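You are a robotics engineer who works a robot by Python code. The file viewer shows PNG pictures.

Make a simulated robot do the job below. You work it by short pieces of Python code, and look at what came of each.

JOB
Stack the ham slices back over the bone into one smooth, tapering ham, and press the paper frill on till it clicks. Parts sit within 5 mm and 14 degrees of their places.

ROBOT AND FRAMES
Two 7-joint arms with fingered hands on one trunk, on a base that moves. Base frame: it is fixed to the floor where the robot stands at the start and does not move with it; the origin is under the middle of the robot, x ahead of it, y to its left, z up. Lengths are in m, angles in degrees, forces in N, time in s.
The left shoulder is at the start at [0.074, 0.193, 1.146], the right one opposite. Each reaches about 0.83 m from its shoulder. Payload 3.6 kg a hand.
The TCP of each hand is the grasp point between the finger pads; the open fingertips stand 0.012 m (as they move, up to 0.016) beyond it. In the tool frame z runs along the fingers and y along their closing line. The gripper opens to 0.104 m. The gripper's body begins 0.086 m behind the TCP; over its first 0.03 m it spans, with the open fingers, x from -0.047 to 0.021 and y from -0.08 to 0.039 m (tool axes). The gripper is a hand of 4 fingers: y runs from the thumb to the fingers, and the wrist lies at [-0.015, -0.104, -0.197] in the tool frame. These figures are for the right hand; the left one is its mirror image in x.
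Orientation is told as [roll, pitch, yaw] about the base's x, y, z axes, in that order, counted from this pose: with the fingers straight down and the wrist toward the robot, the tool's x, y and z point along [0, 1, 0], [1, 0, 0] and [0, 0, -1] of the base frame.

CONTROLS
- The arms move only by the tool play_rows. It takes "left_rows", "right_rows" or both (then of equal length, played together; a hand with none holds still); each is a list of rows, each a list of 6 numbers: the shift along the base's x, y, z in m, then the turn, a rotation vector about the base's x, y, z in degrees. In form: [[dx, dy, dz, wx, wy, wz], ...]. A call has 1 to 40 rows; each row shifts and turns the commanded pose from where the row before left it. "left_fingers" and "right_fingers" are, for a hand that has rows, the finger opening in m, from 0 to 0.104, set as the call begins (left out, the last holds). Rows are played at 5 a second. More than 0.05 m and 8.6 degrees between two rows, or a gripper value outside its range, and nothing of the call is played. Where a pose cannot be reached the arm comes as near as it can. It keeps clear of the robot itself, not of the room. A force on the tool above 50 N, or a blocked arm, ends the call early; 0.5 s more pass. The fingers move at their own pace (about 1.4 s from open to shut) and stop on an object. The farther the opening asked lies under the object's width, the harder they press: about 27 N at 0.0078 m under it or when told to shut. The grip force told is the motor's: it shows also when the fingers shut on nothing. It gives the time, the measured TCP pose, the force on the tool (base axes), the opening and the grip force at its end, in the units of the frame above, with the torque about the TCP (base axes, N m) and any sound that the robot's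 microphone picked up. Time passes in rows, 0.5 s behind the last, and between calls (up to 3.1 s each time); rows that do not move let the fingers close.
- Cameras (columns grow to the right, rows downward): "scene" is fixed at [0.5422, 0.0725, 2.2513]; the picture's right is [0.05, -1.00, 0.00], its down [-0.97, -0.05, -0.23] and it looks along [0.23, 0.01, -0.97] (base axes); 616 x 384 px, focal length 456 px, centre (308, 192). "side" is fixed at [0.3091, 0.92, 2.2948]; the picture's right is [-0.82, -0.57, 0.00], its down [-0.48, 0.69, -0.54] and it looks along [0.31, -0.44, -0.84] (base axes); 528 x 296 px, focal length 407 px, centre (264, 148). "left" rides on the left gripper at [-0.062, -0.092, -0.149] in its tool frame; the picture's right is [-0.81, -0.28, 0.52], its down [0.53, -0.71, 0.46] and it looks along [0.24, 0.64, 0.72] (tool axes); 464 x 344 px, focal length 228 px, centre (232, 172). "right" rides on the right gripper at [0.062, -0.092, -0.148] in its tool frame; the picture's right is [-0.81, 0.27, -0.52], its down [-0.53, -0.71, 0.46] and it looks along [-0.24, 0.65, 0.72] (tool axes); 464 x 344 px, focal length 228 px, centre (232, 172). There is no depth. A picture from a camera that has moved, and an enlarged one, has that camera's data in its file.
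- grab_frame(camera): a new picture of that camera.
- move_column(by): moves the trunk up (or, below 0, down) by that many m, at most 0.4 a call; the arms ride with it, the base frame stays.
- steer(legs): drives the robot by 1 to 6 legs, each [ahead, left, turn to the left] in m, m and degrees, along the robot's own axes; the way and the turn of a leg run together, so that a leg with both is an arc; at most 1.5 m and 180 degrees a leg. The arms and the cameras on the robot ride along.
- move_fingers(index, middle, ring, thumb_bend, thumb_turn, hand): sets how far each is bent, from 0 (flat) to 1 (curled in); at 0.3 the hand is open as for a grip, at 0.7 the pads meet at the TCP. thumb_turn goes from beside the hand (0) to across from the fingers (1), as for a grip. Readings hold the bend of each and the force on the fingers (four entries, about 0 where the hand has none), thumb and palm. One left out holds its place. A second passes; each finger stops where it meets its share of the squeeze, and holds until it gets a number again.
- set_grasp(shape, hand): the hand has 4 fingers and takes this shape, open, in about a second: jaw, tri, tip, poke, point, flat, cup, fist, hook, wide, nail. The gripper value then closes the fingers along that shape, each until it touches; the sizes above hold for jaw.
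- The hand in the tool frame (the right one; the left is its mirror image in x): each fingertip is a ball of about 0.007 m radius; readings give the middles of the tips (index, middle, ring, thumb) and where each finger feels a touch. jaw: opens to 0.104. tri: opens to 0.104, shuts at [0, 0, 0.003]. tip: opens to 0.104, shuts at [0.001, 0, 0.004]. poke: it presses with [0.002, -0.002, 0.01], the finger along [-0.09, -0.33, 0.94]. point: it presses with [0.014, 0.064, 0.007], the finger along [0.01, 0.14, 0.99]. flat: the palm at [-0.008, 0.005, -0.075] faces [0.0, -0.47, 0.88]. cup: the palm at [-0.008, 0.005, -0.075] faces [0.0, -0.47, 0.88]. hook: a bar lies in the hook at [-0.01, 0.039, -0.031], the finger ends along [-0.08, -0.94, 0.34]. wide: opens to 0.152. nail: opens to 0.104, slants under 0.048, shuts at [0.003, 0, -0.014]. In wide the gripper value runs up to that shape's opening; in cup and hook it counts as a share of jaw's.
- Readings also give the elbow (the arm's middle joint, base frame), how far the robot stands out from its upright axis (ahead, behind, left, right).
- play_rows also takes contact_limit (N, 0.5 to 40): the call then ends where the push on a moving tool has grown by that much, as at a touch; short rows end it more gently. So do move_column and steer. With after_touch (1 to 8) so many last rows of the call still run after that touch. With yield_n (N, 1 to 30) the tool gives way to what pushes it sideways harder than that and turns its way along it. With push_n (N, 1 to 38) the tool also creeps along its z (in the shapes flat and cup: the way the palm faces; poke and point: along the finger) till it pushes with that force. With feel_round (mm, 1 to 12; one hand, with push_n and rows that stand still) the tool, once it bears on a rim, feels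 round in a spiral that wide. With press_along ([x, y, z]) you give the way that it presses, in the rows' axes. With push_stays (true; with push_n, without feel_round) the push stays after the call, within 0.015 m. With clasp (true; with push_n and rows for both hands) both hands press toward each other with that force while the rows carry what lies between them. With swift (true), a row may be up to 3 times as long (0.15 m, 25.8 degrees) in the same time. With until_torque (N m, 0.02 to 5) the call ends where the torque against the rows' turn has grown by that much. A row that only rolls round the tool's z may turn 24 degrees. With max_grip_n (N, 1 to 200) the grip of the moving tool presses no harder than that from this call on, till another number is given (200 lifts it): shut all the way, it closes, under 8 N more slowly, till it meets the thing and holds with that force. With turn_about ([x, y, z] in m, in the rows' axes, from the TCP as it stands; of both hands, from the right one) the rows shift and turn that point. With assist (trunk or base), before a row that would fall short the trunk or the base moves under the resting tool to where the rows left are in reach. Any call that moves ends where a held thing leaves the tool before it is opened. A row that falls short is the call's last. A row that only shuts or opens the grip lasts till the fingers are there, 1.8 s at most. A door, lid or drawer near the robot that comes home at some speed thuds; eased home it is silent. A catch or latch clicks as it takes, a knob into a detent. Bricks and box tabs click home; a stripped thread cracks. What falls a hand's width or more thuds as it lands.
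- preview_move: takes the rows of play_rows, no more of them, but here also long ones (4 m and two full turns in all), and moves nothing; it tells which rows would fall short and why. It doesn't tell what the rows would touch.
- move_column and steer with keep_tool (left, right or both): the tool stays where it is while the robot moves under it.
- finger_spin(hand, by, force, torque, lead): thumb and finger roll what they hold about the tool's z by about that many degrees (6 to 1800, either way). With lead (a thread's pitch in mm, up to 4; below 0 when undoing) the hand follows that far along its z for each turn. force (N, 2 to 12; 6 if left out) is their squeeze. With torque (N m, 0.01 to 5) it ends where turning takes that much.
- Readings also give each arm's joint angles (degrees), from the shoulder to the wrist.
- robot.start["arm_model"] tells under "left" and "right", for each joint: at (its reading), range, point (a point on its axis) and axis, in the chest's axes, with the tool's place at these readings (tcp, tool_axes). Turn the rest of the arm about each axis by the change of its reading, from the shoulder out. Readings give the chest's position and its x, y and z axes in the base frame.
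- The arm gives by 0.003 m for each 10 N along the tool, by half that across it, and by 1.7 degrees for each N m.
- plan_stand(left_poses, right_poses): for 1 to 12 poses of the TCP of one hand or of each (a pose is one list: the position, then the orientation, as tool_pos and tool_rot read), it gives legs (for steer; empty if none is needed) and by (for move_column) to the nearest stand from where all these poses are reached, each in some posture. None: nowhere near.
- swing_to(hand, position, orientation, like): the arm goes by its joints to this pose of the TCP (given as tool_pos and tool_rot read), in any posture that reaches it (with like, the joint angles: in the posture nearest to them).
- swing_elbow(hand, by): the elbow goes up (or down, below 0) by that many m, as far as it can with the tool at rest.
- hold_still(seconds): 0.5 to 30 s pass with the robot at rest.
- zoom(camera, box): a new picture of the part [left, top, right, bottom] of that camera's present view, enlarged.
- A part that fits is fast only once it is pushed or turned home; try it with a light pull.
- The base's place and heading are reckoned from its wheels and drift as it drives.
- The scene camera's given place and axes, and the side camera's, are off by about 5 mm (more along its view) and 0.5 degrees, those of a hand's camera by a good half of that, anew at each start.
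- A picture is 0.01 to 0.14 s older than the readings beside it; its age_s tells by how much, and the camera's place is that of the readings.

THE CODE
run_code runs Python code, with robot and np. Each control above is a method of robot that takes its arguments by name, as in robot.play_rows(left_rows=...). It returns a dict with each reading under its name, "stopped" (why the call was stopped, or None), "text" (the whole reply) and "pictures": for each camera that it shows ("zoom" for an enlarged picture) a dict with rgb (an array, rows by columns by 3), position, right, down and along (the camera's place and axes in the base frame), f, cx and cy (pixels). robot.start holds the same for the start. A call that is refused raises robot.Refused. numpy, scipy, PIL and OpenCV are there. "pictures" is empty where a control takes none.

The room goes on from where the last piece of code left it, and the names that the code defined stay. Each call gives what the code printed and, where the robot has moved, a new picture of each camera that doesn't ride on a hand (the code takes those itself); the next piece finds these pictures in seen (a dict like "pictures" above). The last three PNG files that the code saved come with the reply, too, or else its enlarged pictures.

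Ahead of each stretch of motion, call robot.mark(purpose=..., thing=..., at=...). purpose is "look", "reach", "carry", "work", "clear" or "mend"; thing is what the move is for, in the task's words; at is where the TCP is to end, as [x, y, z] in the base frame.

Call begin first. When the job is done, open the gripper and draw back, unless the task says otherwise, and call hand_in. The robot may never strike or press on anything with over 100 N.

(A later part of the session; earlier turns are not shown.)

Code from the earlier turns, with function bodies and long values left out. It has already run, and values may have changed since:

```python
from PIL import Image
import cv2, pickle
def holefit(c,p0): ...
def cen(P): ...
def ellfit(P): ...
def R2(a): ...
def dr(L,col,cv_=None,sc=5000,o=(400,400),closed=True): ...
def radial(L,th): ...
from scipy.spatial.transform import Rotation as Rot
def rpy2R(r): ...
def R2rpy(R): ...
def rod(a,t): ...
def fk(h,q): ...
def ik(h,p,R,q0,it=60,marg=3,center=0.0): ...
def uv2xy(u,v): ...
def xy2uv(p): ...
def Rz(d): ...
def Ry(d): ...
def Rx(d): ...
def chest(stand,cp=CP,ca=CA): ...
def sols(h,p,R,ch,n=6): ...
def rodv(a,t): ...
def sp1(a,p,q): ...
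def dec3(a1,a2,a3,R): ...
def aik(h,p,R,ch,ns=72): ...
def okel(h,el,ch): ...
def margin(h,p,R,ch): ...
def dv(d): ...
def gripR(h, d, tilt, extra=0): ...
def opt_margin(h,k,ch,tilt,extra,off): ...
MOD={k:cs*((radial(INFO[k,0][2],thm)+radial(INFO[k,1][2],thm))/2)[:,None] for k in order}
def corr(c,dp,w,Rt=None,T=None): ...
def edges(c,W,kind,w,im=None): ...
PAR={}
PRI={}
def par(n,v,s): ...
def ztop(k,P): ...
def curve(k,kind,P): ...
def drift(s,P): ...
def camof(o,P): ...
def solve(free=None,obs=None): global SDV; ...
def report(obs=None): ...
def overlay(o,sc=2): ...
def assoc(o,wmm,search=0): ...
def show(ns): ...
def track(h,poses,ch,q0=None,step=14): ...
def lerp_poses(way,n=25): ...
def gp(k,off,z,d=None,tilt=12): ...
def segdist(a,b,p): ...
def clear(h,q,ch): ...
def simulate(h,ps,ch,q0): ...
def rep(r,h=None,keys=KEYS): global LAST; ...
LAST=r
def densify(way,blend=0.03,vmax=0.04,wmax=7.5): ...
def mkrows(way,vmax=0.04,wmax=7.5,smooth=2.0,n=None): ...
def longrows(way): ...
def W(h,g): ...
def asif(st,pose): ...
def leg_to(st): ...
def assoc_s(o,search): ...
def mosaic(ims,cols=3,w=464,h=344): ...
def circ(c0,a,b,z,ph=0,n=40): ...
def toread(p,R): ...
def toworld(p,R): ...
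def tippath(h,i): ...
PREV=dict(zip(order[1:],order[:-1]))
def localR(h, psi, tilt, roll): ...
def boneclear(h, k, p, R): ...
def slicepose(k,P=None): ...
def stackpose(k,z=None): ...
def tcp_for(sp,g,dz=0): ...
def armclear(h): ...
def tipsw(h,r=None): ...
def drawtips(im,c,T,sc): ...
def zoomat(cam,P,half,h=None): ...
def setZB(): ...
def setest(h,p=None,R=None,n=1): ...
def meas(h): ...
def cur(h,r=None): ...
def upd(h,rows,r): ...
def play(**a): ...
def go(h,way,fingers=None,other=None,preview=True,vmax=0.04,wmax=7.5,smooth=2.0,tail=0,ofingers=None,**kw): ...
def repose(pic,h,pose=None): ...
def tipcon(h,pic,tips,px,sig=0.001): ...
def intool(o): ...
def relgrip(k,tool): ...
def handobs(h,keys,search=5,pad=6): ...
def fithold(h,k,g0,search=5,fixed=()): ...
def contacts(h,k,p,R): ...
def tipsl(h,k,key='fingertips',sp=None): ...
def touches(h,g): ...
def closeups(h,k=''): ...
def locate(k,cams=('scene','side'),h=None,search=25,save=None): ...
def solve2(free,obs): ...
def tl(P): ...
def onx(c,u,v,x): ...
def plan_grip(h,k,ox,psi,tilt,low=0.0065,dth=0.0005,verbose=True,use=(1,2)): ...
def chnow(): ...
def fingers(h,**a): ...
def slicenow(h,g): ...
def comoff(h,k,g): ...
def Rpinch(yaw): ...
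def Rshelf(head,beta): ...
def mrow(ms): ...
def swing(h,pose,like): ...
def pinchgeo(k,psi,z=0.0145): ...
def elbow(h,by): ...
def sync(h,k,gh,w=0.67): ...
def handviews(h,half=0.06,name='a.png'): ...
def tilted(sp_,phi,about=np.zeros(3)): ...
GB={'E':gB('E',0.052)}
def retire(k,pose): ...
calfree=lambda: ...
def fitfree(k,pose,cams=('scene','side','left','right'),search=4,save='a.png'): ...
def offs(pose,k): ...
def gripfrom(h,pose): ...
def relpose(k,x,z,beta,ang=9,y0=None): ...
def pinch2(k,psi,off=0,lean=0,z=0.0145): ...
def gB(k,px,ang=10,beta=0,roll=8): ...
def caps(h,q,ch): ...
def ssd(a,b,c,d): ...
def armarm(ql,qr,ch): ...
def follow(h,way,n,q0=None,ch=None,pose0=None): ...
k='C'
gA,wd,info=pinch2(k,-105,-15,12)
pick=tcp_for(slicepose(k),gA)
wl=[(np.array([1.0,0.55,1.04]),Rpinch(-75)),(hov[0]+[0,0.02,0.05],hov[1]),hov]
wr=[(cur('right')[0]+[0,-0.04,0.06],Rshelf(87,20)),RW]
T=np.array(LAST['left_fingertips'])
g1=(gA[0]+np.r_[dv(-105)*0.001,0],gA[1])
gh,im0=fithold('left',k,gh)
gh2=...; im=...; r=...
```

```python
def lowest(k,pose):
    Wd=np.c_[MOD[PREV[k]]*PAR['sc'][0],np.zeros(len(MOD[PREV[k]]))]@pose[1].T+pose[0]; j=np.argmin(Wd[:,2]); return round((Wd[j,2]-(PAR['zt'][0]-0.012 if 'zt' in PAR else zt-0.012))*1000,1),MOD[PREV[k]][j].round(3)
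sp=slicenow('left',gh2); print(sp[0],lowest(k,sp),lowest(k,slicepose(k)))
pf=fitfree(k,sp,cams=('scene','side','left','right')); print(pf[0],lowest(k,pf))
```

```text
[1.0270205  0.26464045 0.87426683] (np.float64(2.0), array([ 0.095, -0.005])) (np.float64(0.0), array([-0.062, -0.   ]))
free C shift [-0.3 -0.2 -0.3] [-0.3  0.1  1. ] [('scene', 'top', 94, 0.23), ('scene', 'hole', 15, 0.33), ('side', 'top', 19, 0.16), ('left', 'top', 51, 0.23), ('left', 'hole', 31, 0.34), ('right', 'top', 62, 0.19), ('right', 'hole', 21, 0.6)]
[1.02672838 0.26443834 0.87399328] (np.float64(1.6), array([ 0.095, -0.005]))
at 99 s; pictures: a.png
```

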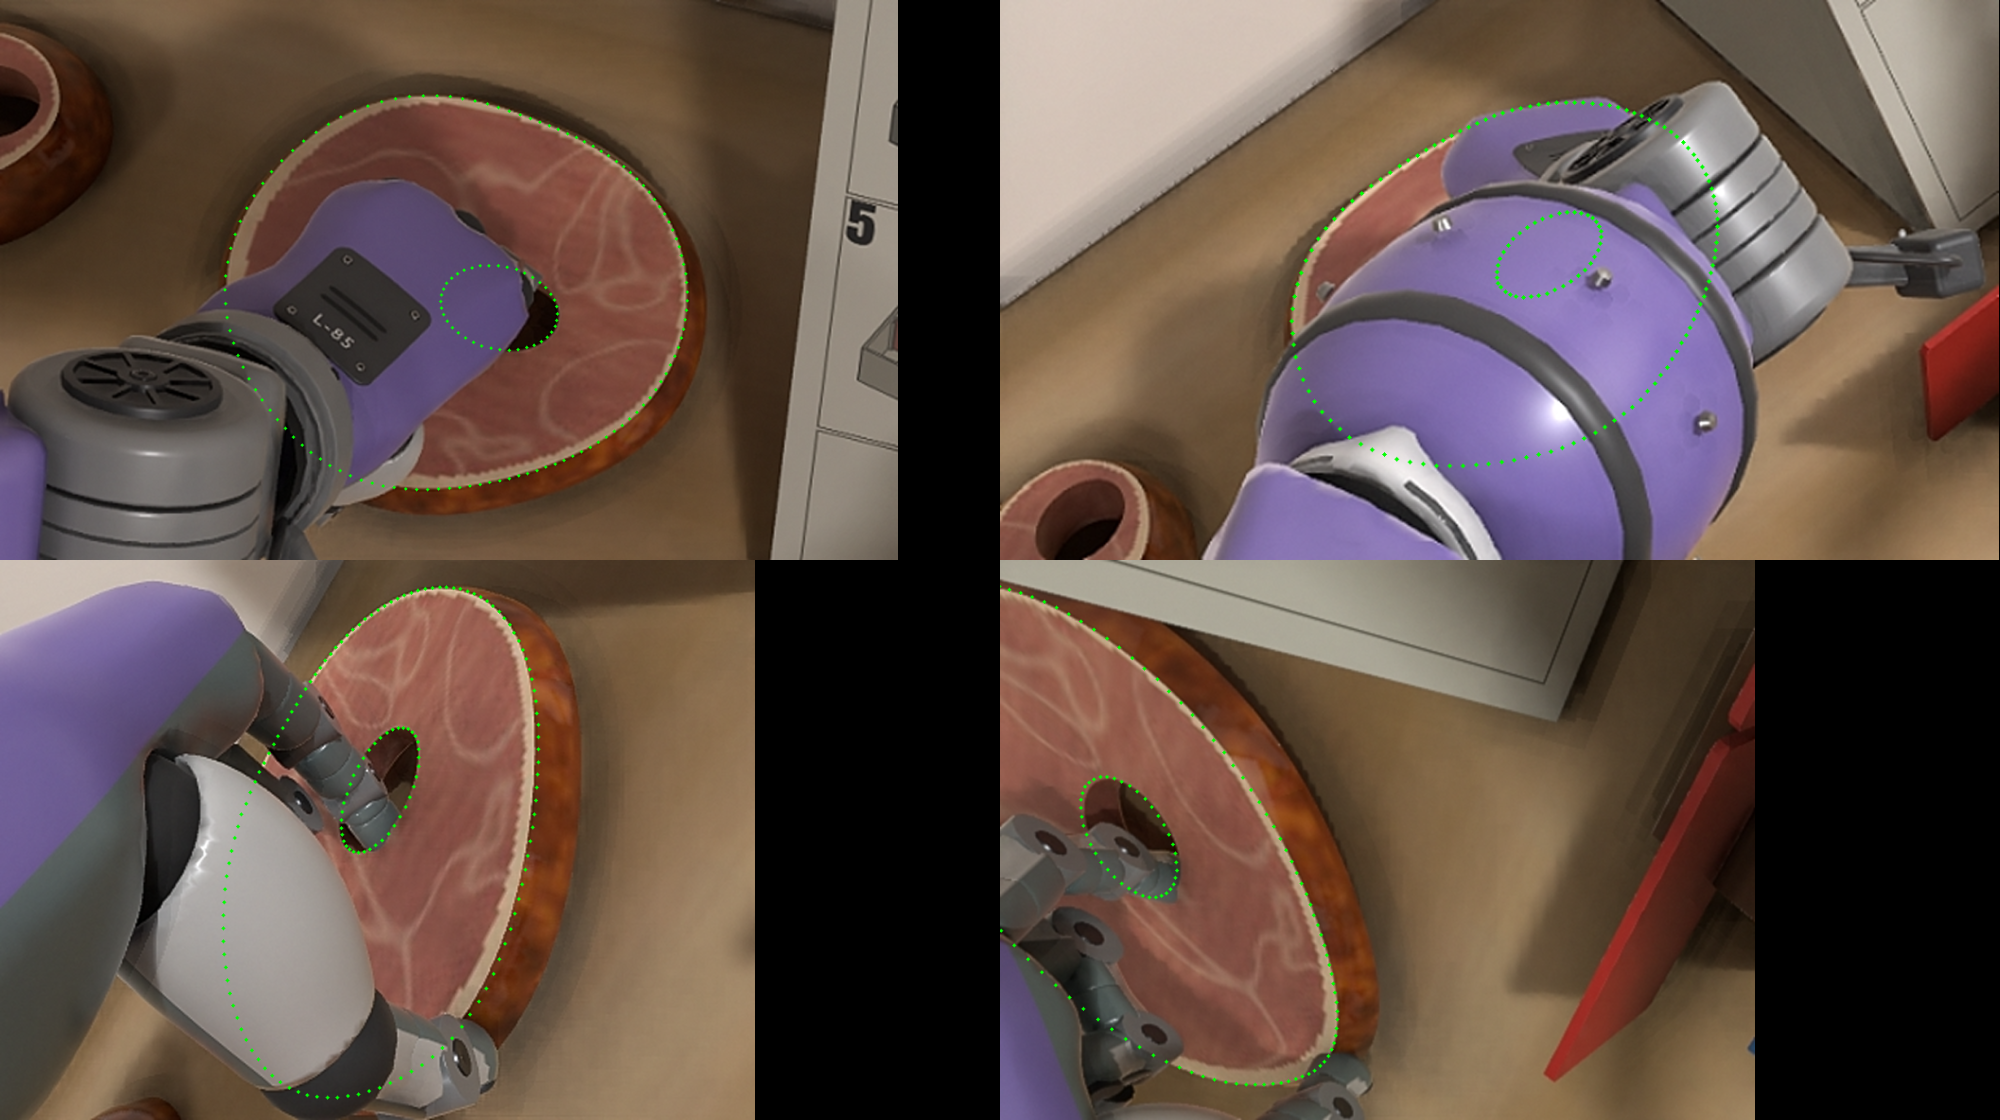

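```python
def outline(k,pose): return np.c_[MOD[PREV[k]]*PAR['sc'][0],np.zeros(len(MOD[PREV[k]]))]@pose[1].T+pose[0]
def gap(k,pose,others):
    A=outline(k,pose)[:,:2]; uv=np.array([xy2uv(p) for p in A])
    return {o:round(np.linalg.norm(A[:,None]-outline(o,slicepose(o))[None,:,:2],axis=2).min(),3) for o in others},'umax %.3f vmin %.3f'%(uv[:,0].max(),uv[:,1].min())
z0=slicepose('C')[0][2]; ch=chnow()
for xy in[(1.026,0.265),(1.01,0.28),(1.0,0.295)]:
  for hd in(30,0,-15,-30,-45):
    sp_=(np.r_[xy,z0],Rz(hd))
    print(xy,hd,gap('C',sp_,'BF'),'hold',round(margin('left',*tcp_for(sp_,gA),ch)),'regrip',[round(margin('left',*tcp_for(sp_,pinch2('C',0,0,ln)[0]),ch)) for ln in(-12,0,12,20)])
```

```text
(1.026, 0.265) 30 ({'B': np.float64(0.057), 'F': np.float64(0.086)}, 'umax 0.555 vmin -0.491') hold 39 regrip [-1, -1, -1, -1]
(1.026, 0.265) 0 ({'B': np.float64(0.067), 'F': np.float64(0.086)}, 'umax 0.561 vmin -0.492') hold -1 regrip [30, 21, -1, -1]
(1.026, 0.265) -15 ({'B': np.float64(0.071), 'F': np.float64(0.084)}, 'umax 0.562 vmin -0.496') hold -1 regrip [36, 29, -1, -1]
(1.026, 0.265) -30 ({'B': np.float64(0.076), 'F': np.float64(0.084)}, 'umax 0.560 vmin -0.504') hold -1 regrip [39, 34, 28, 24]
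(1.026, 0.265) -45 ({'B': np.float64(0.081), 'F': np.float64(0.084)}, 'umax 0.556 vmin -0.512') hold -1 regrip [40, 38, 34, 31]
(1.01, 0.28) 30 ({'B': np.float64(0.047), 'F': np.float64(0.066)}, 'umax 0.536 vmin -0.480') hold 43 regrip [-1, -1, -1, -1]
(1.01, 0.28) 0 ({'B': np.float64(0.058), 'F': np.float64(0.065)}, 'umax 0.542 vmin -0.481') hold 18 regrip [34, 26, -1, -1]
(1.01, 0.28) -15 ({'B': np.float64(0.062), 'F': np.float64(0.063)}, 'umax 0.543 vmin -0.485') hold -1 regrip [40, 33, 25, -1]
(1.01, 0.28) -30 ({'B': np.float64(0.067), 'F': np.float64(0.063)}, 'umax 0.541 vmin -0.493') hold -1 regrip [43, 38, 32, 28]
(1.01, 0.28) -45 ({'B': np.float64(0.072), 'F': np.float64(0.063)}, 'umax 0.537 vmin -0.501') hold -1 regrip [44, 42, 38, 35]
(1.0, 0.295) 30 ({'B': np.float64(0.037), 'F': np.float64(0.051)}, 'umax 0.523 vmin -0.468') hold 47 regrip [21, -1, -1, -1]
(1.0, 0.295) 0 ({'B': np.float64(0.048), 'F': np.float64(0.049)}, 'umax 0.529 vmin -0.469') hold 29 regrip [37, 29, -1, -1]
(1.0, 0.295) -15 ({'B': np.float64(0.052), 'F': np.float64(0.048)}, 'umax 0.530 vmin -0.473') hold -1 regrip [43, 36, 28, 23]
(1.0, 0.295) -30 ({'B': np.float64(0.057), 'F': np.float64(0.048)}, 'umax 0.528 vmin -0.481') hold -1 regrip [47, 42, 36, 31]
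(1.0, 0.295) -45 ({'B': np.float64(0.062), 'F': np.float64(0.048)}, 'umax 0.524 vmin -0.489') hold -1 regrip [48, 45, 41, 38]
at 99 s; pictures: none, as the robot has not moved
```

```python
p0,R0_=cur('left'); hole=toread(sp[0],np.eye(3))[0]; tgt=toread(np.r_[1.0,0.295,sp[0][2]],np.eye(3))[0]
def turned(f,dz=0): 
    Rr=Rz(-70*f); return hole+(tgt-hole)*f+Rr@(p0-hole)+[0,0,dz],Rr@R0_
robot.mark(purpose='mend',thing='ham slice C (second largest)',at=[float(x) for x in turned(1,-0.0135)[0]])
way=[turned(f) for f in(.25,.5,.75)]+[turned(.92,-0.003),turned(1,-0.009),turned(1,-0.0135)]
r=go('left',way,fingers=0.036,vmax=0.008,wmax=6,smooth=1.5,max_grip_n=15)
gh3,im=fithold('left',k,gh,search=10); touches('left',gh3); sp2=slicenow('left',gh3); print(sp2[0],np.degrees(Rot.from_matrix(sp2[1]).as_rotvec()).round(1),lowest(k,sp2))
Image.fromarray(im).save('a.png')
```

```text
t 101.8 stopped: None
left tool_pos [1.0195, 0.3409, 0.8747]; tool_rot [11.9, 0.1, -103.8]; contact_force [-0.6, -0.1, 1.5]; ft_torque [0.15, -0.04, -0.01]; gripper_width 0.0479; grasp_force 14.9; bend [0.51, 1.0, 1.0, 0.52, 1.0]; finger forces [13.6, 0.0, 0.1, 0.1, 13.5, 0.0]; fingertips [[-0.0022, 0.0321, 0.0044], [0.0092, -0.0025, -0.0577], [0.0246, -0.004, -0.0644], [0.0002, -0.0323, 0.0036]]; joint angles [96.5, 15.5, -92.0, 47.3, 114.3, -48.1, -73.3]; elbow [0.8187, 0.6458, 1.1463]
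base [0.4106, 0.512, -17.2] chest [0.445, 0.4983, 1.2397] {'left_touch': [[0.0006, 0.0281, 0.0039], None, None, [-0.0007, -0.028, 0.0059]], "left joints allow a turn about the tool's z of": [10.0, -20.0]}
14 rows; reading off target mm [-0.7 -0.8  1. ] deg [-0.19  0.19  0.33] arm-bone 0.07
held C shift mm [ 0.1  0.  -0.6] turn deg [-1.4  0.   0. ] [('top', 66, 0.28), ('hole', 29, 0.3)]
   index [6.6 9.2 9.6] touch [10.2 12.3 10.8]
   middle [14.1 40.9 73.8] touch None
   ring [27.7 38.4 83.5] touch None
   thumb [25.8 70.6 12.9] touch [24.3 66.7 10.4]
[1.00091815 0.2941888  0.85967645] [-1.6 -0.1  0.9] (np.float64(-1.6), array([0.015, 0.07 ]))
at 102 s; pictures: scene, side, a.png
```

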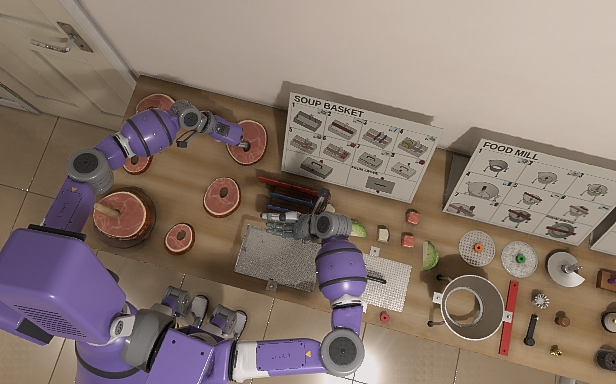

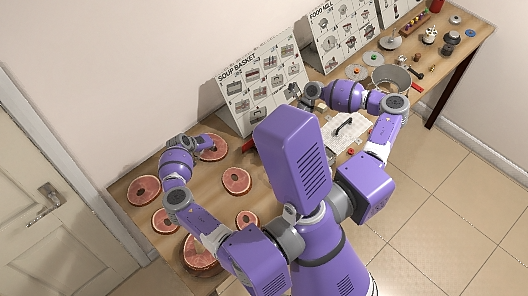

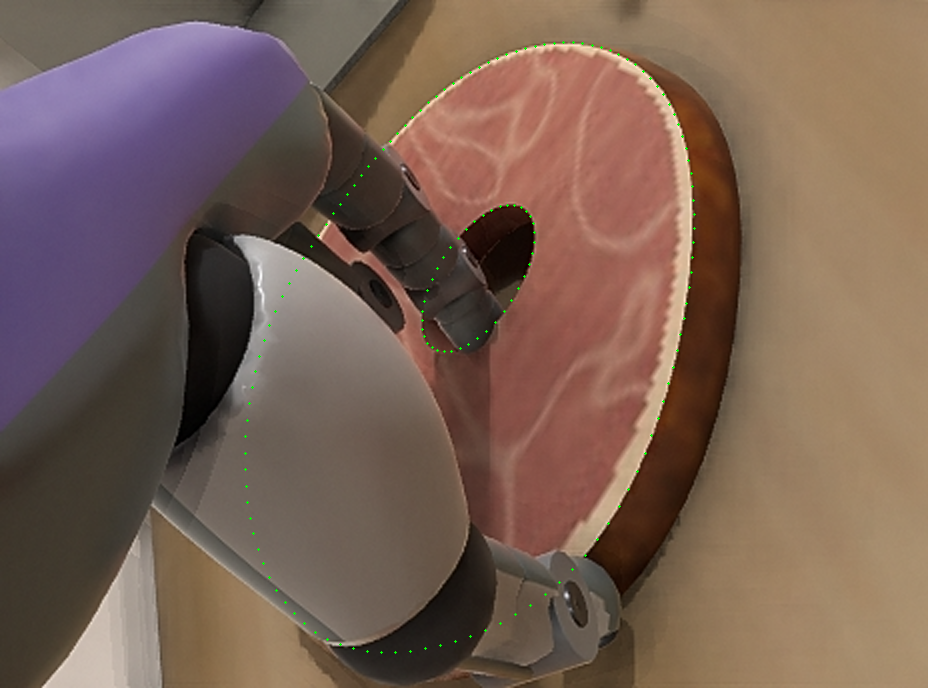

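```python
retire('C',PAR['C'].copy()); PAR['C']=np.array([sp2[0][0],sp2[0][1],np.radians(0.9)]); PRI['C']=(PAR['C'].copy(),np.array([.05,.05,.3]))
def pitchg(g,deg):
    Rn=g[1]@Rx(deg); return g[0]+(g[1][:,2]-Rn[:,2])*0.004,Rn
gA,wd,info=pinch2(k,0,0,0); gA=pitchg(gA,-1.5); print(wd,(np.array([[0,.036,.004],[0,-.036,.004]])@gA[1].T+gA[0]).round(4))
hov=tcp_for(slicepose(k),gA,0.025); pick=tcp_for(slicepose(k),gA)
p0,R0_=cur('left')
wl=[(p0+[0,0,0.024],R0_),(np.array([0.975,0.33,0.905]),Rpinch(-52)),hov]
fl=follow('left',wl,16); qr=LAST['right_joint angles']
for (ql,ml) in fl: print(ql.round(),round(ml),armarm(ql,qr,ch),round(clear('left',ql,ch)[0],3),clear('left',ql,ch)[1].round(2))
Q,el,mg=aik('left',*pick,ch)
for q,e,m in list(zip(Q,el,mg))[::2]:
    if np.abs(q-fl[-1][0]).max()<60: print(q.round(),e.round(3),round(m),round(clear('left',q,ch)[0],3))
```

```text
0.04125 [[-0.0037  0.      0.0114]
 [-0.0756  0.      0.0096]]
[ 98.  16. -93.  49. 115. -48. -72.] 31 (np.float64(0.252), 'fing', 'fing') 0.075 [0.82 0.65 1.15]
[ 99.  18. -94.  54. 112. -46. -64.] 36 (np.float64(0.248), 'fing', 'fing') 0.083 [0.82 0.66 1.16]
[101.  20. -98.  60. 108. -41. -50.] 42 (np.float64(0.243), 'fing', 'fing') 0.09 [0.83 0.67 1.17]
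[ 103.   22. -102.   66.  103.  -36.  -34.] 45 (np.float64(0.227), 'cam', 'thumb') 0.1 [0.83 0.67 1.18]
[ 106.   22. -107.   70.   96.  -32.  -17.] 40 (np.float64(0.208), 'cam', 'thumb') 0.109 [0.83 0.68 1.19]
[ 109.   22. -111.   74.   87.  -30.    2.] 36 (np.float64(0.189), 'cam', 'thumb') 0.119 [0.83 0.68 1.2 ]
[ 109.   22. -110.   77.   76.  -32.   20.] 37 (np.float64(0.171), 'cam', 'thumb') 0.119 [0.83 0.68 1.21]
[ 109.   22. -110.   80.   67.  -36.   37.] 37 (np.float64(0.152), 'cam', 'thumb') 0.119 [0.83 0.68 1.21]
[ 108.   21. -109.   82.   59.  -41.   50.] 38 (np.float64(0.134), 'cam', 'thumb') 0.117 [0.83 0.67 1.2 ]
[ 107.   20. -108.   83.   53.  -47.   62.] 39 (np.float64(0.116), 'cam', 'thumb') 0.113 [0.83 0.66 1.2 ]
[ 106.   18. -106.   83.   49.  -53.   71.] 41 (np.float64(0.099), 'cam', 'thumb') 0.109 [0.83 0.65 1.19]
[ 106.   15. -106.   82.   47.  -59.   80.] 38 (np.float64(0.086), 'cam', 'thumb') 0.108 [0.83 0.64 1.19]
[ 105.   12. -106.   81.   46.  -65.   87.] 35 (np.float64(0.077), 'cam', 'thumb') 0.107 [0.83 0.62 1.19]
[ 104.    9. -105.   78.   45.  -71.   94.] 32 (np.float64(0.073), 'cam', 'thumb') 0.106 [0.82 0.61 1.18]
[ 103.    6. -104.   75.   45.  -75.   98.] 29 (np.float64(0.073), 'cam', 'thumb') 0.105 [0.82 0.59 1.18]
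[ 103.    5. -103.   74.   45.  -77.   99.] 28 (np.float64(0.074), 'cam', 'thumb') 0.105 [0.81 0.59 1.18]
[ 65.  -5. -47.  71.  -6. -88.  63.] [0.723 0.565 1.021] 18 0.028
[ 70.  -1. -55.  71.   1. -88.  69.] [0.742 0.577 1.035] 22 0.014
[ 75.   2. -64.  71.   9. -87.  75.] [0.76  0.585 1.052] 25 0.01
[ 80.   4. -72.  71.  17. -86.  81.] [0.775 0.591 1.072] 27 0.017
[ 85.   5. -81.  71.  24. -84.  86.] [0.789 0.593 1.095] 28 0.033
[ 91.   6. -90.  71.  31. -81.  92.] [0.8   0.592 1.119] 29 0.055
[ 96.   5. -98.  71.  38. -77.  97.] [0.807 0.588 1.144] 28 0.079
[ 102.    4. -107.   71.   45.  -73.  101.] [0.811 0.58  1.169] 27 0.102
[ 107.    2. -116.   71.   52.  -69.  106.] [0.812 0.57  1.193] 25 0.123
[ 112.   -1. -124.   71.   58.  -64.  109.] [0.809 0.557 1.216] 22 0.143
[ 116.   -4. -132.   71.   65.  -59.  113.] [0.803 0.542 1.237] 15 0.161
[ 120.   -8. -140.   71.   71.  -53.  115.] [0.793 0.525 1.254] 7 0.177
[ 63.  -7. -43.  71. -10. -87.  60.] [0.713 0.559 1.015] 16 0.037
at 102 s; pictures: none, as the robot has not moved
```

```python
def go(h,way,fingers=None,other=None,preview=True,vmax=0.04,wmax=7.5,smooth=2.0,tail=0,lead=0,ofingers=None,**kw):
    rows=mkrows([cur(h)]+list(way),vmax,wmax,smooth); a={}; z=[[0]*6]
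    if other:
        oh='left' if h=='right' else 'right'; ro=mkrows([cur(oh)]+list(other),vmax,wmax,smooth); n=max(len(ro),len(rows))
        rows=mkrows([cur(h)]+list(way),vmax,wmax,smooth,n); a[oh+'_rows']=z*lead+mkrows([cur(oh)]+list(other),vmax,wmax,smooth,n)+z*tail
    a[h+'_rows']=z*lead+rows+z*tail
    if preview:
        t=robot.preview_move(**a)['text']
        if not t.startswith('every row'): print('NOT PLAYED',t); return None
    if fingers is not None: a[h+'_fingers']=fingers
    if ofingers is not None: a[oh+'_fingers']=ofingers
    r=play(**a,**kw); p,R=meas(h)
    print(len(rows),'rows; reading off target mm',((p-way[-1][0])*1000).round(1),'deg',np.degrees(Rot.from_matrix(R@way[-1][1].T).as_rotvec()).round(2),'arm-bone',round(armclear(h),3))
    return r
robot.mark(purpose='reach',thing='ham slice C (second largest)',at=[float(x) for x in pick[0]])
r=go('left',wl,fingers=0.060,lead=2,vmax=0.015,wmax=7.5,smooth=1.2)
locate('C',cams=('scene','side'),search=6,save='b.png')
gh,im=fithold('left',k,relgrip(k,toworld(*cur('left')))); touches('left',gh)
Image.fromarray(im).save('a.png')
```

```text
t 106.8 stopped: None
left tool_pos [0.966, 0.2997, 0.8974]; tool_rot [-0.3, -1.8, 1.8]; contact_force [-0.4, -0.5, 0.2]; ft_torque [-0.02, 0.02, 0.0]; gripper_width 0.0624; grasp_force 0.0; bend [0.46, 0.93, 0.95, 0.45, 1.0]; finger forces [0.0, 0.1, 0.0, 0.1, 0.0, 0.1]; fingertips [[-0.0016, 0.0375, 0.0037], [0.0092, -0.0033, -0.0486], [0.0256, -0.0072, -0.0548], [-0.0003, -0.0388, 0.0026]]; joint angles [109.0, 3.2, -113.1, 73.9, 52.5, -71.7, 104.8]; elbow [0.8183, 0.5765, 1.2066]
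base [0.4106, 0.5121, -17.2] chest [0.4452, 0.4984, 1.2399] {"left joints allow a turn about the tool's z of": [60.0, -50.0]}
18 rows; reading off target mm [ 1.1 -0.4 -1.4] deg [-0.29 -0.31  0.43] arm-bone 0.13
scene [('Ct', 79, 0.19), ('Ch', 18, 0.19)]
side [('Ct', 32, 0.24)]
C [1.0015 0.2946] 1.3
held C shift mm [0.6 0.1 0.7] turn deg [0.  0.3 0. ] [('top', 68, 0.27), ('hole', 34, 0.43)]
   index [-3.4 -2.1 35.8] touch None
   middle [-45.8   9.   86.7] touch None
   ring [-49.8  25.4  92.8] touch None
   thumb [-79.7  -0.4  34.4] touch None
at 107 s; pictures: scene, side, b.png, a.png
```

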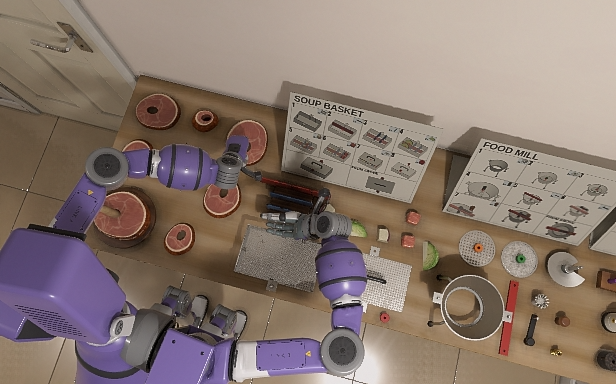

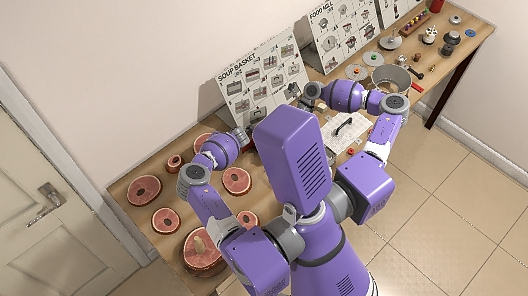

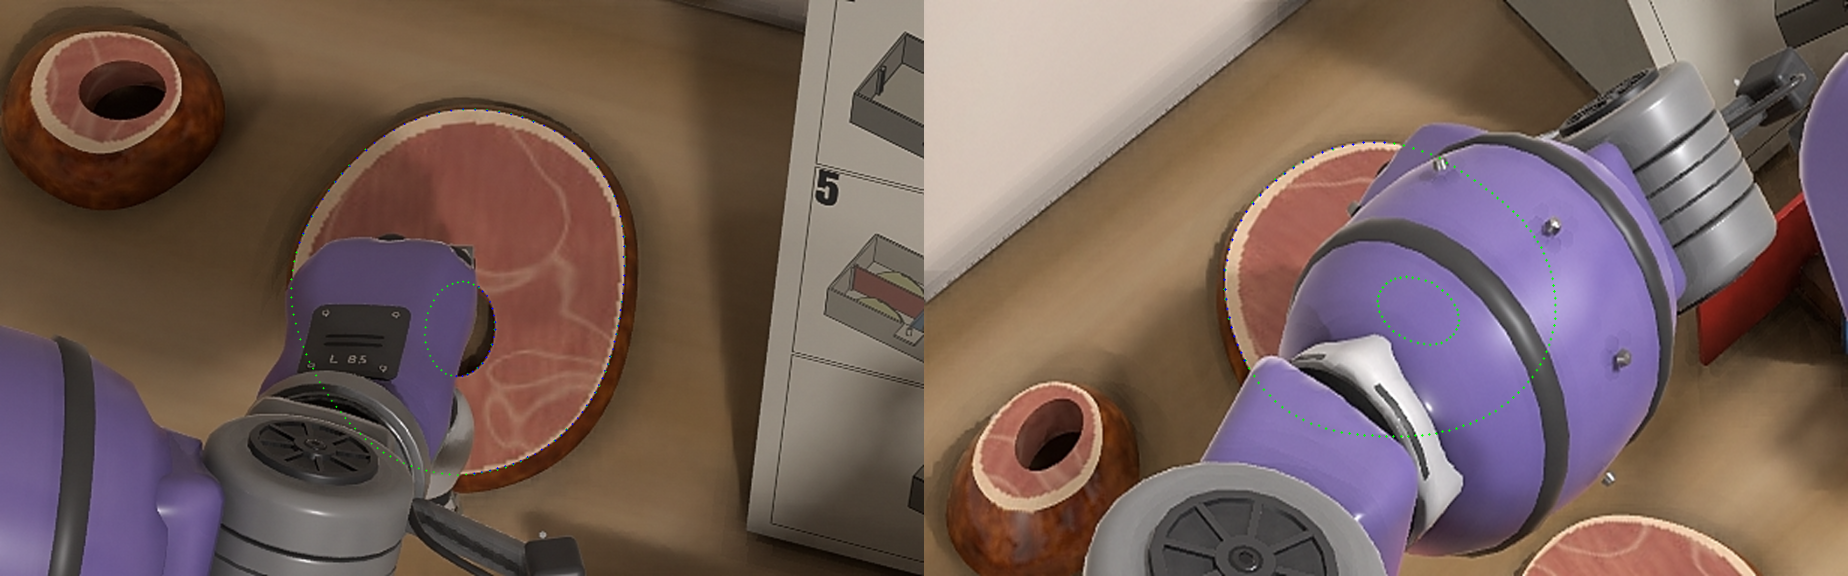

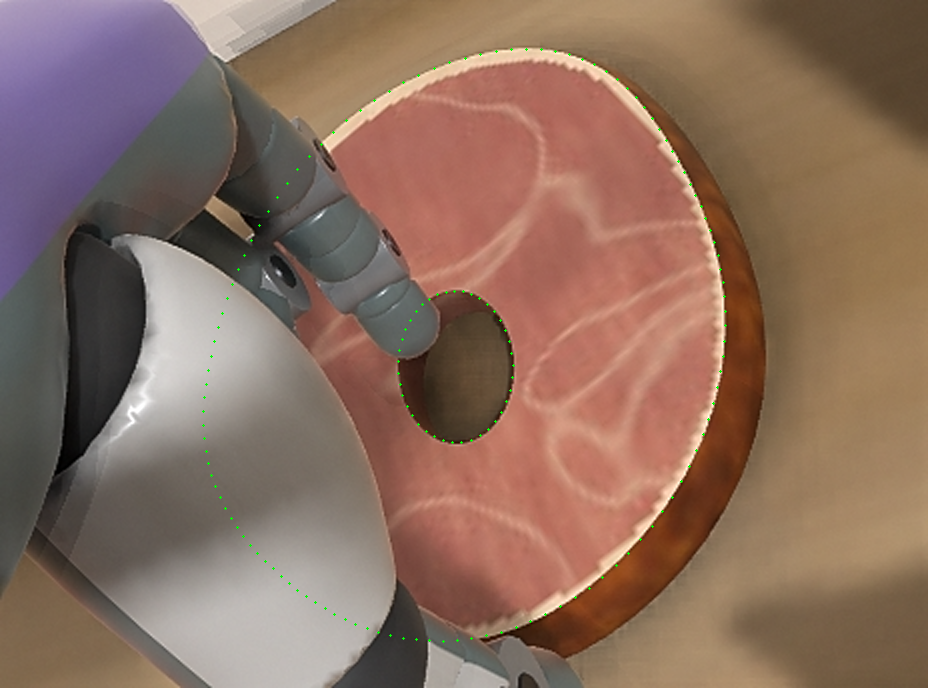

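```python
def pinch_down(k,gA,wd,gh,dy=0,grip=20):
    global ghA
    sync('left',k,gh); g1=(gA[0]+[0,dy,0],gA[1])
    r=go('left',[tcp_for(slicepose(k),g1,0.010),tcp_for(slicepose(k),g1,-0.002)],vmax=0.006,smooth=0.6,contact_limit=3)
    g,im=fithold('left',k,relgrip(k,toworld(*cur('left')))); touches('left',g)
    T=np.array(LAST['left_fingertips'])@g[1].T+g[0]
    if max(T[0,2],T[3,2])>0.0118: print('NOT DEEP ENOUGH'); Image.fromarray(im).save('a.png'); return None
    r=play(left_rows=[[0]*6]*5,left_fingers=max(0.0,round(wd-0.016,4)),max_grip_n=grip)
    g,im0=fithold('left',k,g); touches('left',g); ghA=g; Image.fromarray(im0).save('a.png')
    return g
gA=pitchg(pinch2(k,0,0,0)[0],-0.7)
g=pinch_down(k,gA,wd,gh,dy=0.001)
if g is not None and LAST['left_grasp_force']>12:
    robot.mark(purpose='carry',thing='ham slice C (second largest)',at=[0.87,0.55,0.97])
    r=play(left_rows=[[0,0,z,0,0,0] for z in(.001,.003,.005,.006,.005)])
    gh2,im=fithold('left',k,g,search=8); touches('left',gh2); print(lowest(k,slicenow('left',gh2)))
    Image.fromarray(im).save('b.png')
```

```text
t 108.5 stopped: None
left tool_pos [0.9665, 0.3016, 0.8729]; tool_rot [-0.2, -0.5, 1.7]; contact_force [0.0, 0.4, 0.8]; ft_torque [-0.01, 0.02, -0.02]; gripper_width 0.0624; grasp_force 0.0; bend [0.46, 0.93, 0.95, 0.45, 1.0]; finger forces [0.1, 0.0, 0.0, 0.0, 0.3, 0.0]; fingertips [[-0.0016, 0.0375, 0.0037], [0.0092, -0.0033, -0.0486], [0.0256, -0.0072, -0.0548], [-0.0003, -0.0388, 0.0026]]; joint angles [105.8, 2.6, -113.4, 70.7, 51.3, -69.5, 104.0]; elbow [0.8129, 0.5745, 1.1858]
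base [0.4106, 0.512, -17.2] chest [0.4451, 0.4983, 1.2399] {"left joints allow a turn about the tool's z of": [60.0, -50.0]}
6 rows; reading off target mm [0.9 0.4 1.1] deg [-0.21  0.19 -0.03] arm-bone 0.118
held C shift mm [ 0.7 -0.1  0.1] turn deg [-0.1  0.1  0.3] [('top', 68, 0.3), ('hole', 32, 0.49)]
   index [-2.7 -0.5  9.3] touch None
   middle [-44.1  10.5  61.1] touch None
   ring [-48.   27.   67.3] touch None
   thumb [-79.    1.3   9.4] touch None
t 110.4 stopped: None
left tool_pos [0.9665, 0.3021, 0.873]; tool_rot [-0.3, -0.4, 1.8]; contact_force [0.9, 0.6, 1.5]; ft_torque [0.0, 0.12, 0.06]; gripper_width 0.034; grasp_force 20.0; bend [0.58, 1.0, 1.0, 0.55, 1.0]; finger forces [18.9, 0.1, 0.0, 0.0, 17.7, 0.1]; fingertips [[-0.0017, 0.0231, 0.0036], [0.01, -0.0036, -0.057], [0.0253, -0.0048, -0.0643], [0.0003, -0.0261, 0.0028]]; joint angles [105.8, 2.6, -113.3, 70.6, 51.5, -69.5, 103.9]; elbow [0.8129, 0.5745, 1.1858]
base [0.4106, 0.512, -17.2] chest [0.4451, 0.4985, 1.2399] {'left_mean force': [0.33, 0.27, 1.47], 'left_touch': [[-0.0004, 0.019, 0.0038], None, None, [-0.001, -0.0217, 0.005]], 'right_mean force': [0.02, -0.16, -0.06], "left joints allow a turn about the tool's z of": [60.0, -50.0]}
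held C shift mm [-0.7 -0.5 -0.5] turn deg [ 0.3 -0.3 -0.1] [('top', 63, 0.25), ('hole', 24, 0.26)]
   index [-16.3   0.1   9.8] touch [-20.4   1.4   9.6]
   middle [-43.5  12.1  70.1] touch None
   ring [-44.7  27.4  77.4] touch None
   thumb [-65.5   2.2  10.2] touch [-61.1   0.9   8.1]
t 111.7 stopped: None
left tool_pos [0.9669, 0.3006, 0.8924]; tool_rot [-0.3, -0.7, 1.6]; contact_force [0.0, 0.3, -1.4]; ft_torque [0.0, 0.11, 0.0]; gripper_width 0.0331; grasp_force 20.0; bend [0.58, 1.0, 1.0, 0.55, 1.0]; finger forces [18.5, 0.0, 0.0, 0.0, 16.5, 0.0]; fingertips [[-0.0022, 0.0219, 0.0041], [0.009, -0.0025, -0.0571], [0.0246, -0.0039, -0.0657], [-0.0007, -0.0267, 0.0037]]; joint angles [108.6, 3.1, -113.4, 72.8, 53.4, -70.5, 103.8]; elbow [0.8146, 0.5764, 1.2028]
base [0.4106, 0.512, -17.2] chest [0.4453, 0.4982, 1.2399] {'left_touch': [[-0.0023, 0.0196, 0.0041], None, None, [-0.0014, -0.0218, 0.0052]], "left joints allow a turn about the tool's z of": [60.0, -50.0]}
held C shift mm [-0.5 -0.4 -0.1] turn deg [-0.7 -0.5  0.3] [('top', 63, 0.27), ('hole', 25, 0.25)]
   index [-17.   -0.    9.5] touch [-19.3  -0.1   9.5]
   middle [-41.3  10.9  70.8] touch None
   ring [-42.5  26.4  79.5] touch None
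   thumb [-65.6   1.8   9.9] touch [-60.7   1.1   8.4]
(np.float64(18.9), array([-0.046,  0.037]))
at 112 s; pictures: scene, side, a.png, b.png
```

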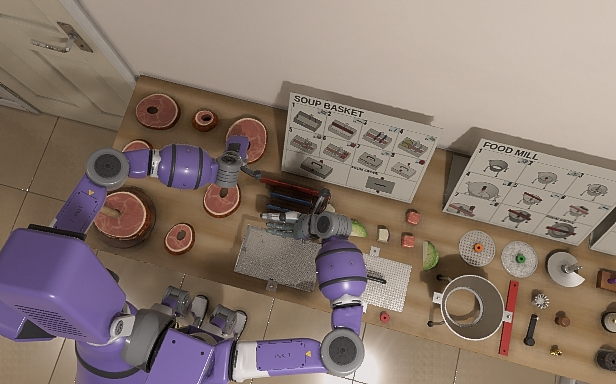

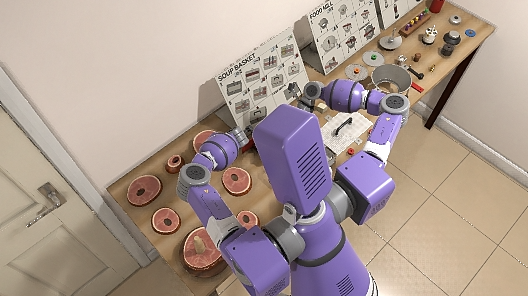

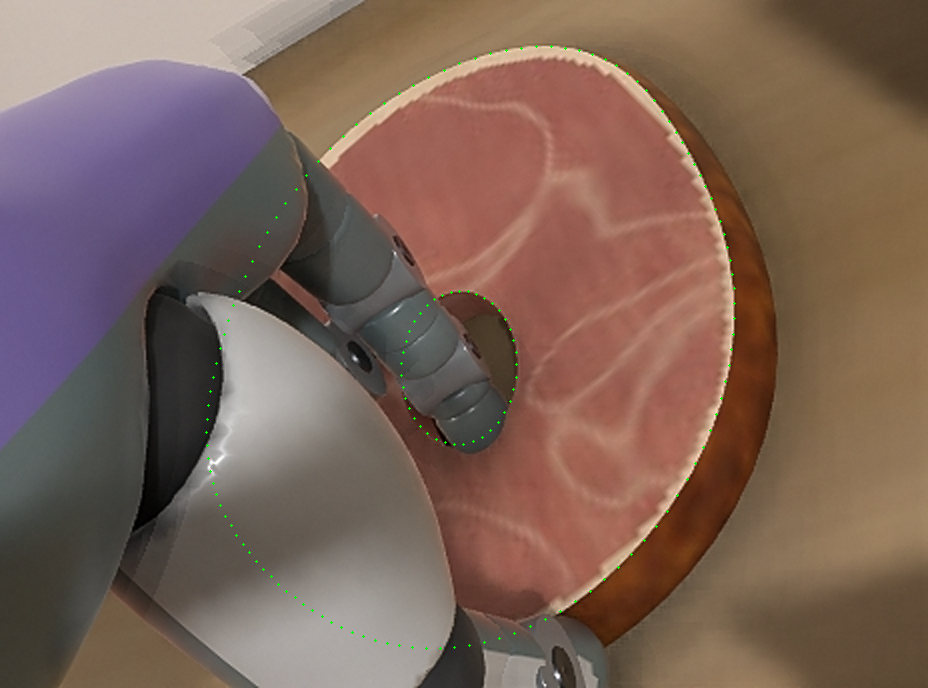

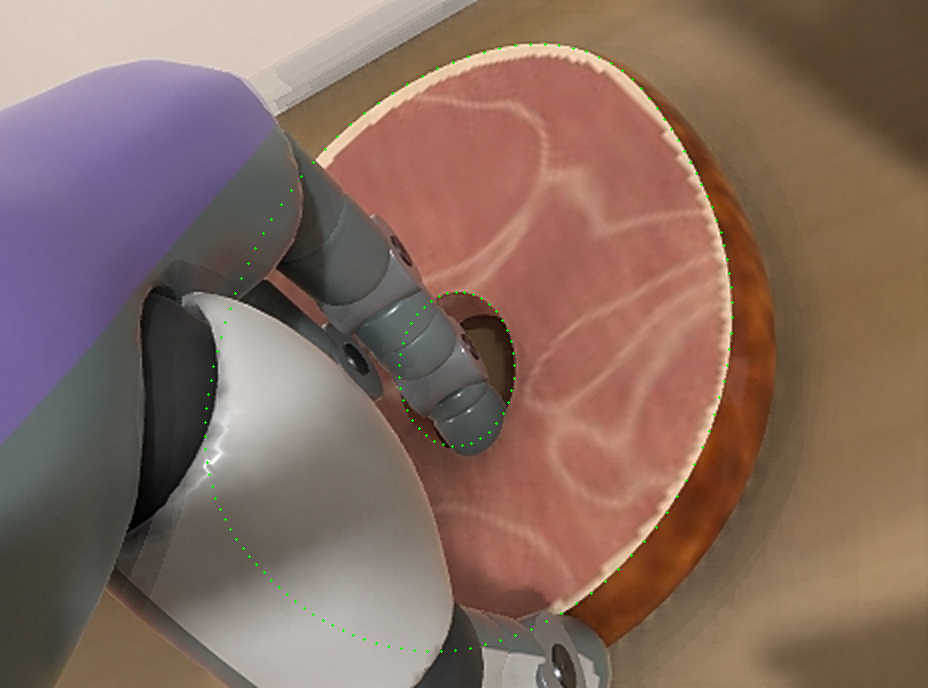

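```python
def slicegap(k,ql,qr,g):
    p,R,_,_=fk('left',ql); p=ch[1]@p+ch[0]; R=ch[1]@R; Rs=R@g[1].T; ps=p-Rs@g[0]; O_=outline(k,(ps,Rs))
    d=min((round(float(segdist(b[1],b[2],O_))-b[3],3),b[0]) for b in caps('right',qr,ch))
    return d,round(float(np.linalg.norm(O_[:,:2]-PAR['O'][:2],axis=1).min()),3),round(O_[:,2].min(),3)
def simpair(k,wl,wr,g,n=14):
    fl=follow('left',wl,n); fr=follow('right',wr,n)
    for (ql,ml),(qr,mr) in zip(fl,fr): print(ql.round(),round(ml),qr.round(),round(mr),armarm(ql,qr,ch),round(clear('left',ql,ch)[0],3),slicegap(k,ql,qr,g) if g else '')
def pregrip(sp,g,back): 
    p,R=tcp_for(sp,g); return p-R[:,2]*back,R
GB[k]=gB(k,0.050,6); ch=chnow()
HOk=(np.array([0.86,0.50,0.955]),stackpose(k)[1])
sp=slicenow('left',gh2)
wl=[tcp_for((sp[0]+[-0.01,0.015,0.04],Rz(-8)),gh2),tcp_for((np.array([0.92,0.43,0.955]),Rz(-60)),gh2),tcp_for(HOk,gh2)]
pg=pregrip(HOk,GB[k],0.09)
wr=[(np.array([0.77,0.22,1.0]),Rshelf(84,5)),(pg[0]+[-0.03,-0.08,0.005],pg[1]),pg]
simpair(k,wl,wr,gh2)
```

```text
[ 110.    5. -113.   77.   54.  -70.  103.] 28 [ 112.   73. -102.  101.  -48.   69.  -86.] 43 (np.float64(0.075), 'cam', 'thumb') 0.133 ((0.233, 'fing'), 0.379, np.float64(0.889))
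[ 114.   11. -113.   85.   54.  -68.   99.] 34 [ 111.   72. -103.  101.  -47.   68.  -87.] 43 (np.float64(0.072), 'cam', 'thumb') 0.143 ((0.214, 'fing'), 0.366, np.float64(0.911))
[ 117.   18. -114.   94.   53.  -64.   93.] 33 [ 110.   70. -104.   99.  -46.   66.  -89.] 43 (np.float64(0.081), 'cam', 'thumb') 0.151 ((0.195, 'fing'), 0.346, np.float64(0.925))
[ 119.   25. -116.  102.   51.  -58.   87.] 31 [ 108.   67. -105.   98.  -43.   63.  -91.] 42 (np.float64(0.101), 'cam', 'thumb') 0.147 ((0.175, 'fing'), 0.323, np.float64(0.931))
[ 122.   31. -118.  107.   51.  -52.   80.] 29 [ 107.   65. -106.   96.  -41.   59.  -94.] 41 (np.float64(0.126), 'cam', 'thumb') 0.141 ((0.156, 'fing'), 0.301, np.float64(0.936))
[ 124.   37. -121.  111.   52.  -45.   70.] 26 [ 104.   62. -104.   95.  -40.   57.  -96.] 43 (np.float64(0.155), 'cam', 'thumb') 0.134 ((0.135, 'fing'), 0.277, np.float64(0.942))
[ 128.   42. -125.  114.   57.  -38.   59.] 22 [ 101.   60. -102.   94.  -40.   54.  -97.] 45 (np.float64(0.161), 'fing', 'thumb') 0.13 ((0.116, 'fing'), 0.253, np.float64(0.948))
[ 133.   46. -129.  116.   65.  -31.   43.] 18 [  99.   57. -101.   94.  -41.   52.  -98.] 46 (np.float64(0.155), 'fing', 'thumb') 0.127 ((0.094, 'fing'), 0.229, np.float64(0.953))
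[ 134.   50. -130.  116.   79.  -27.   21.] 17 [  97.   54. -100.   93.  -41.   49.  -97.] 47 (np.float64(0.146), 'fing', 'thumb') 0.124 ((0.071, 'fing'), 0.209, np.float64(0.955))
[ 131.   54. -127.  115.   93.  -29.   -2.] 20 [ 96.  52. -99.  94. -43.  47. -95.] 48 (np.float64(0.135), 'fing', 'thumb') 0.123 ((0.051, 'fing'), 0.191, np.float64(0.955))
[ 129.   57. -124.  113.  105.  -33.  -23.] 23 [ 96.  50. -98.  94. -45.  46. -92.] 49 (np.float64(0.125), 'fing', 'thumb') 0.124 ((0.034, 'fing'), 0.173, np.float64(0.955))
[ 125.   60. -119.  112.  113.  -39.  -40.] 28 [  97.   48. -100.   94.  -44.   44.  -91.] 47 (np.float64(0.121), 'fing', 'thumb') 0.126 ((0.027, 'fing'), 0.153, np.float64(0.955))
[ 124.   61. -118.  110.  119.  -44.  -51.] 29 [  97.   47. -101.   94.  -44.   43.  -91.] 46 (np.float64(0.121), 'fing', 'thumb') 0.129 ((0.029, 'fing'), 0.137, np.float64(0.955))
[ 124.   61. -118.  110.  120.  -45.  -55.] 29 [  98.   46. -101.   94.  -44.   42.  -90.] 46 (np.float64(0.121), 'fing', 'thumb') 0.13 ((0.029, 'fing'), 0.131, np.float64(0.955))
at 112 s; pictures: none, as the robot has not moved
```

```python
robot.mark(purpose='carry',thing='ham slice C (second largest)',at=[float(x) for x in wl[-1][0]])
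r=go('left',wl,other=wr,vmax=0.025,wmax=7,smooth=2)
ghA,im=fithold('left',k,gh2); touches('left',ghA)
sp=slicenow('left',ghA); gb0=(lambda t:(sp[1].T@(t[0]-sp[0]),sp[1].T@t[1]))(toworld(*cur('right')))
gb,im2=fithold('right',k,gb0); print(gb[0],GB[k][0]-GB[k][1][:,2]*0.09); touches('right',gb)
Image.fromarray(np.hstack([cv2.resize(i,(900,670)) for i in(im,im2)])).save('a.png')
```

```text
t 115.8 stopped: None
left tool_pos [0.8721, 0.5449, 0.9675]; tool_rot [0.5, -0.2, -101.9]; contact_force [1.5, 0.1, -2.2]; ft_torque [0.11, -0.03, -0.01]; gripper_width 0.0326; grasp_force 19.9; bend [0.59, 1.0, 1.0, 0.55, 1.0]; finger forces [18.2, 0.0, 0.0, 0.0, 16.0, 0.0]; fingertips [[-0.0022, 0.0219, 0.0041], [0.009, -0.0025, -0.0571], [0.0246, -0.0039, -0.0657], [-0.0007, -0.0267, 0.0037]]; joint angles [119.9, 62.1, -112.8, 109.4, 118.4, -47.0, -53.7]; elbow [0.7603, 0.8784, 1.2489]
right tool_pos [0.8509, 0.3622, 0.9616]; tool_rot [89.4, 81.7, -5.9]; contact_force [0.7, -1.1, 0.3]; ft_torque [0.02, 0.02, 0.01]; gripper_width 0.0482; grasp_force 0.0; bend [0.51, 0.51, 0.51, 0.52, 1.0]; finger forces [0.0, 0.1, 0.1, 0.0, 0.0, 0.0]; fingertips [[0.006, 0.0318, 0.0045], [-0.0114, 0.032, 0.005], [-0.0284, 0.0323, -0.0004], [0.0005, -0.0332, 0.0028]]; joint angles [97.0, 46.0, -100.2, 93.2, -44.9, 42.8, -90.1]; elbow [0.5607, 0.0485, 1.1656]
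base [0.4106, 0.512, -17.2] chest [0.444, 0.4993, 1.2392] {'left_touch': [[-0.0022, 0.0185, 0.0036], None, None, [-0.0017, -0.0216, 0.005]], "left joints allow a turn about the tool's z of": [150.0, -30.0], "right joints allow a turn about the tool's z of": [80.0, -70.0]}
18 rows; reading off target mm [ 0.1  1.6 -1.1] deg [-0.24  0.01 -0.08] arm-bone 0.127
held C shift mm [-0.6  0.5 -0.5] turn deg [-0.3 -0.7  1.1] [('top', 63, 0.29), ('hole', 17, 0.27)]
   index [-16.3  -0.3  10.2] touch [-19.7  -0.2  10.7]
   middle [-39.6  10.8  71.8] touch None
   ring [-40.5  26.3  80.6] touch None
   thumb [-64.8   2.5  11.2] touch [-59.7   1.4   9.8]
held C shift mm [-0.3 -1.2  0.1] turn deg [-0.4 -0.1 -0.2] [('top', 95, 0.25), ('hole', 31, 0.23)]
[0.1435667  0.01474713 0.00391538] [0.14200155 0.01608821 0.005     ]
   index [137.7  25.  -26.5] touch None
   middle [138.7   7.9 -29.4] touch None
   ring [145.6  -8.3 -32.3] touch None
   thumb [141.6  10.   36.8] touch None
at 116 s; pictures: scene, side, a.png
```

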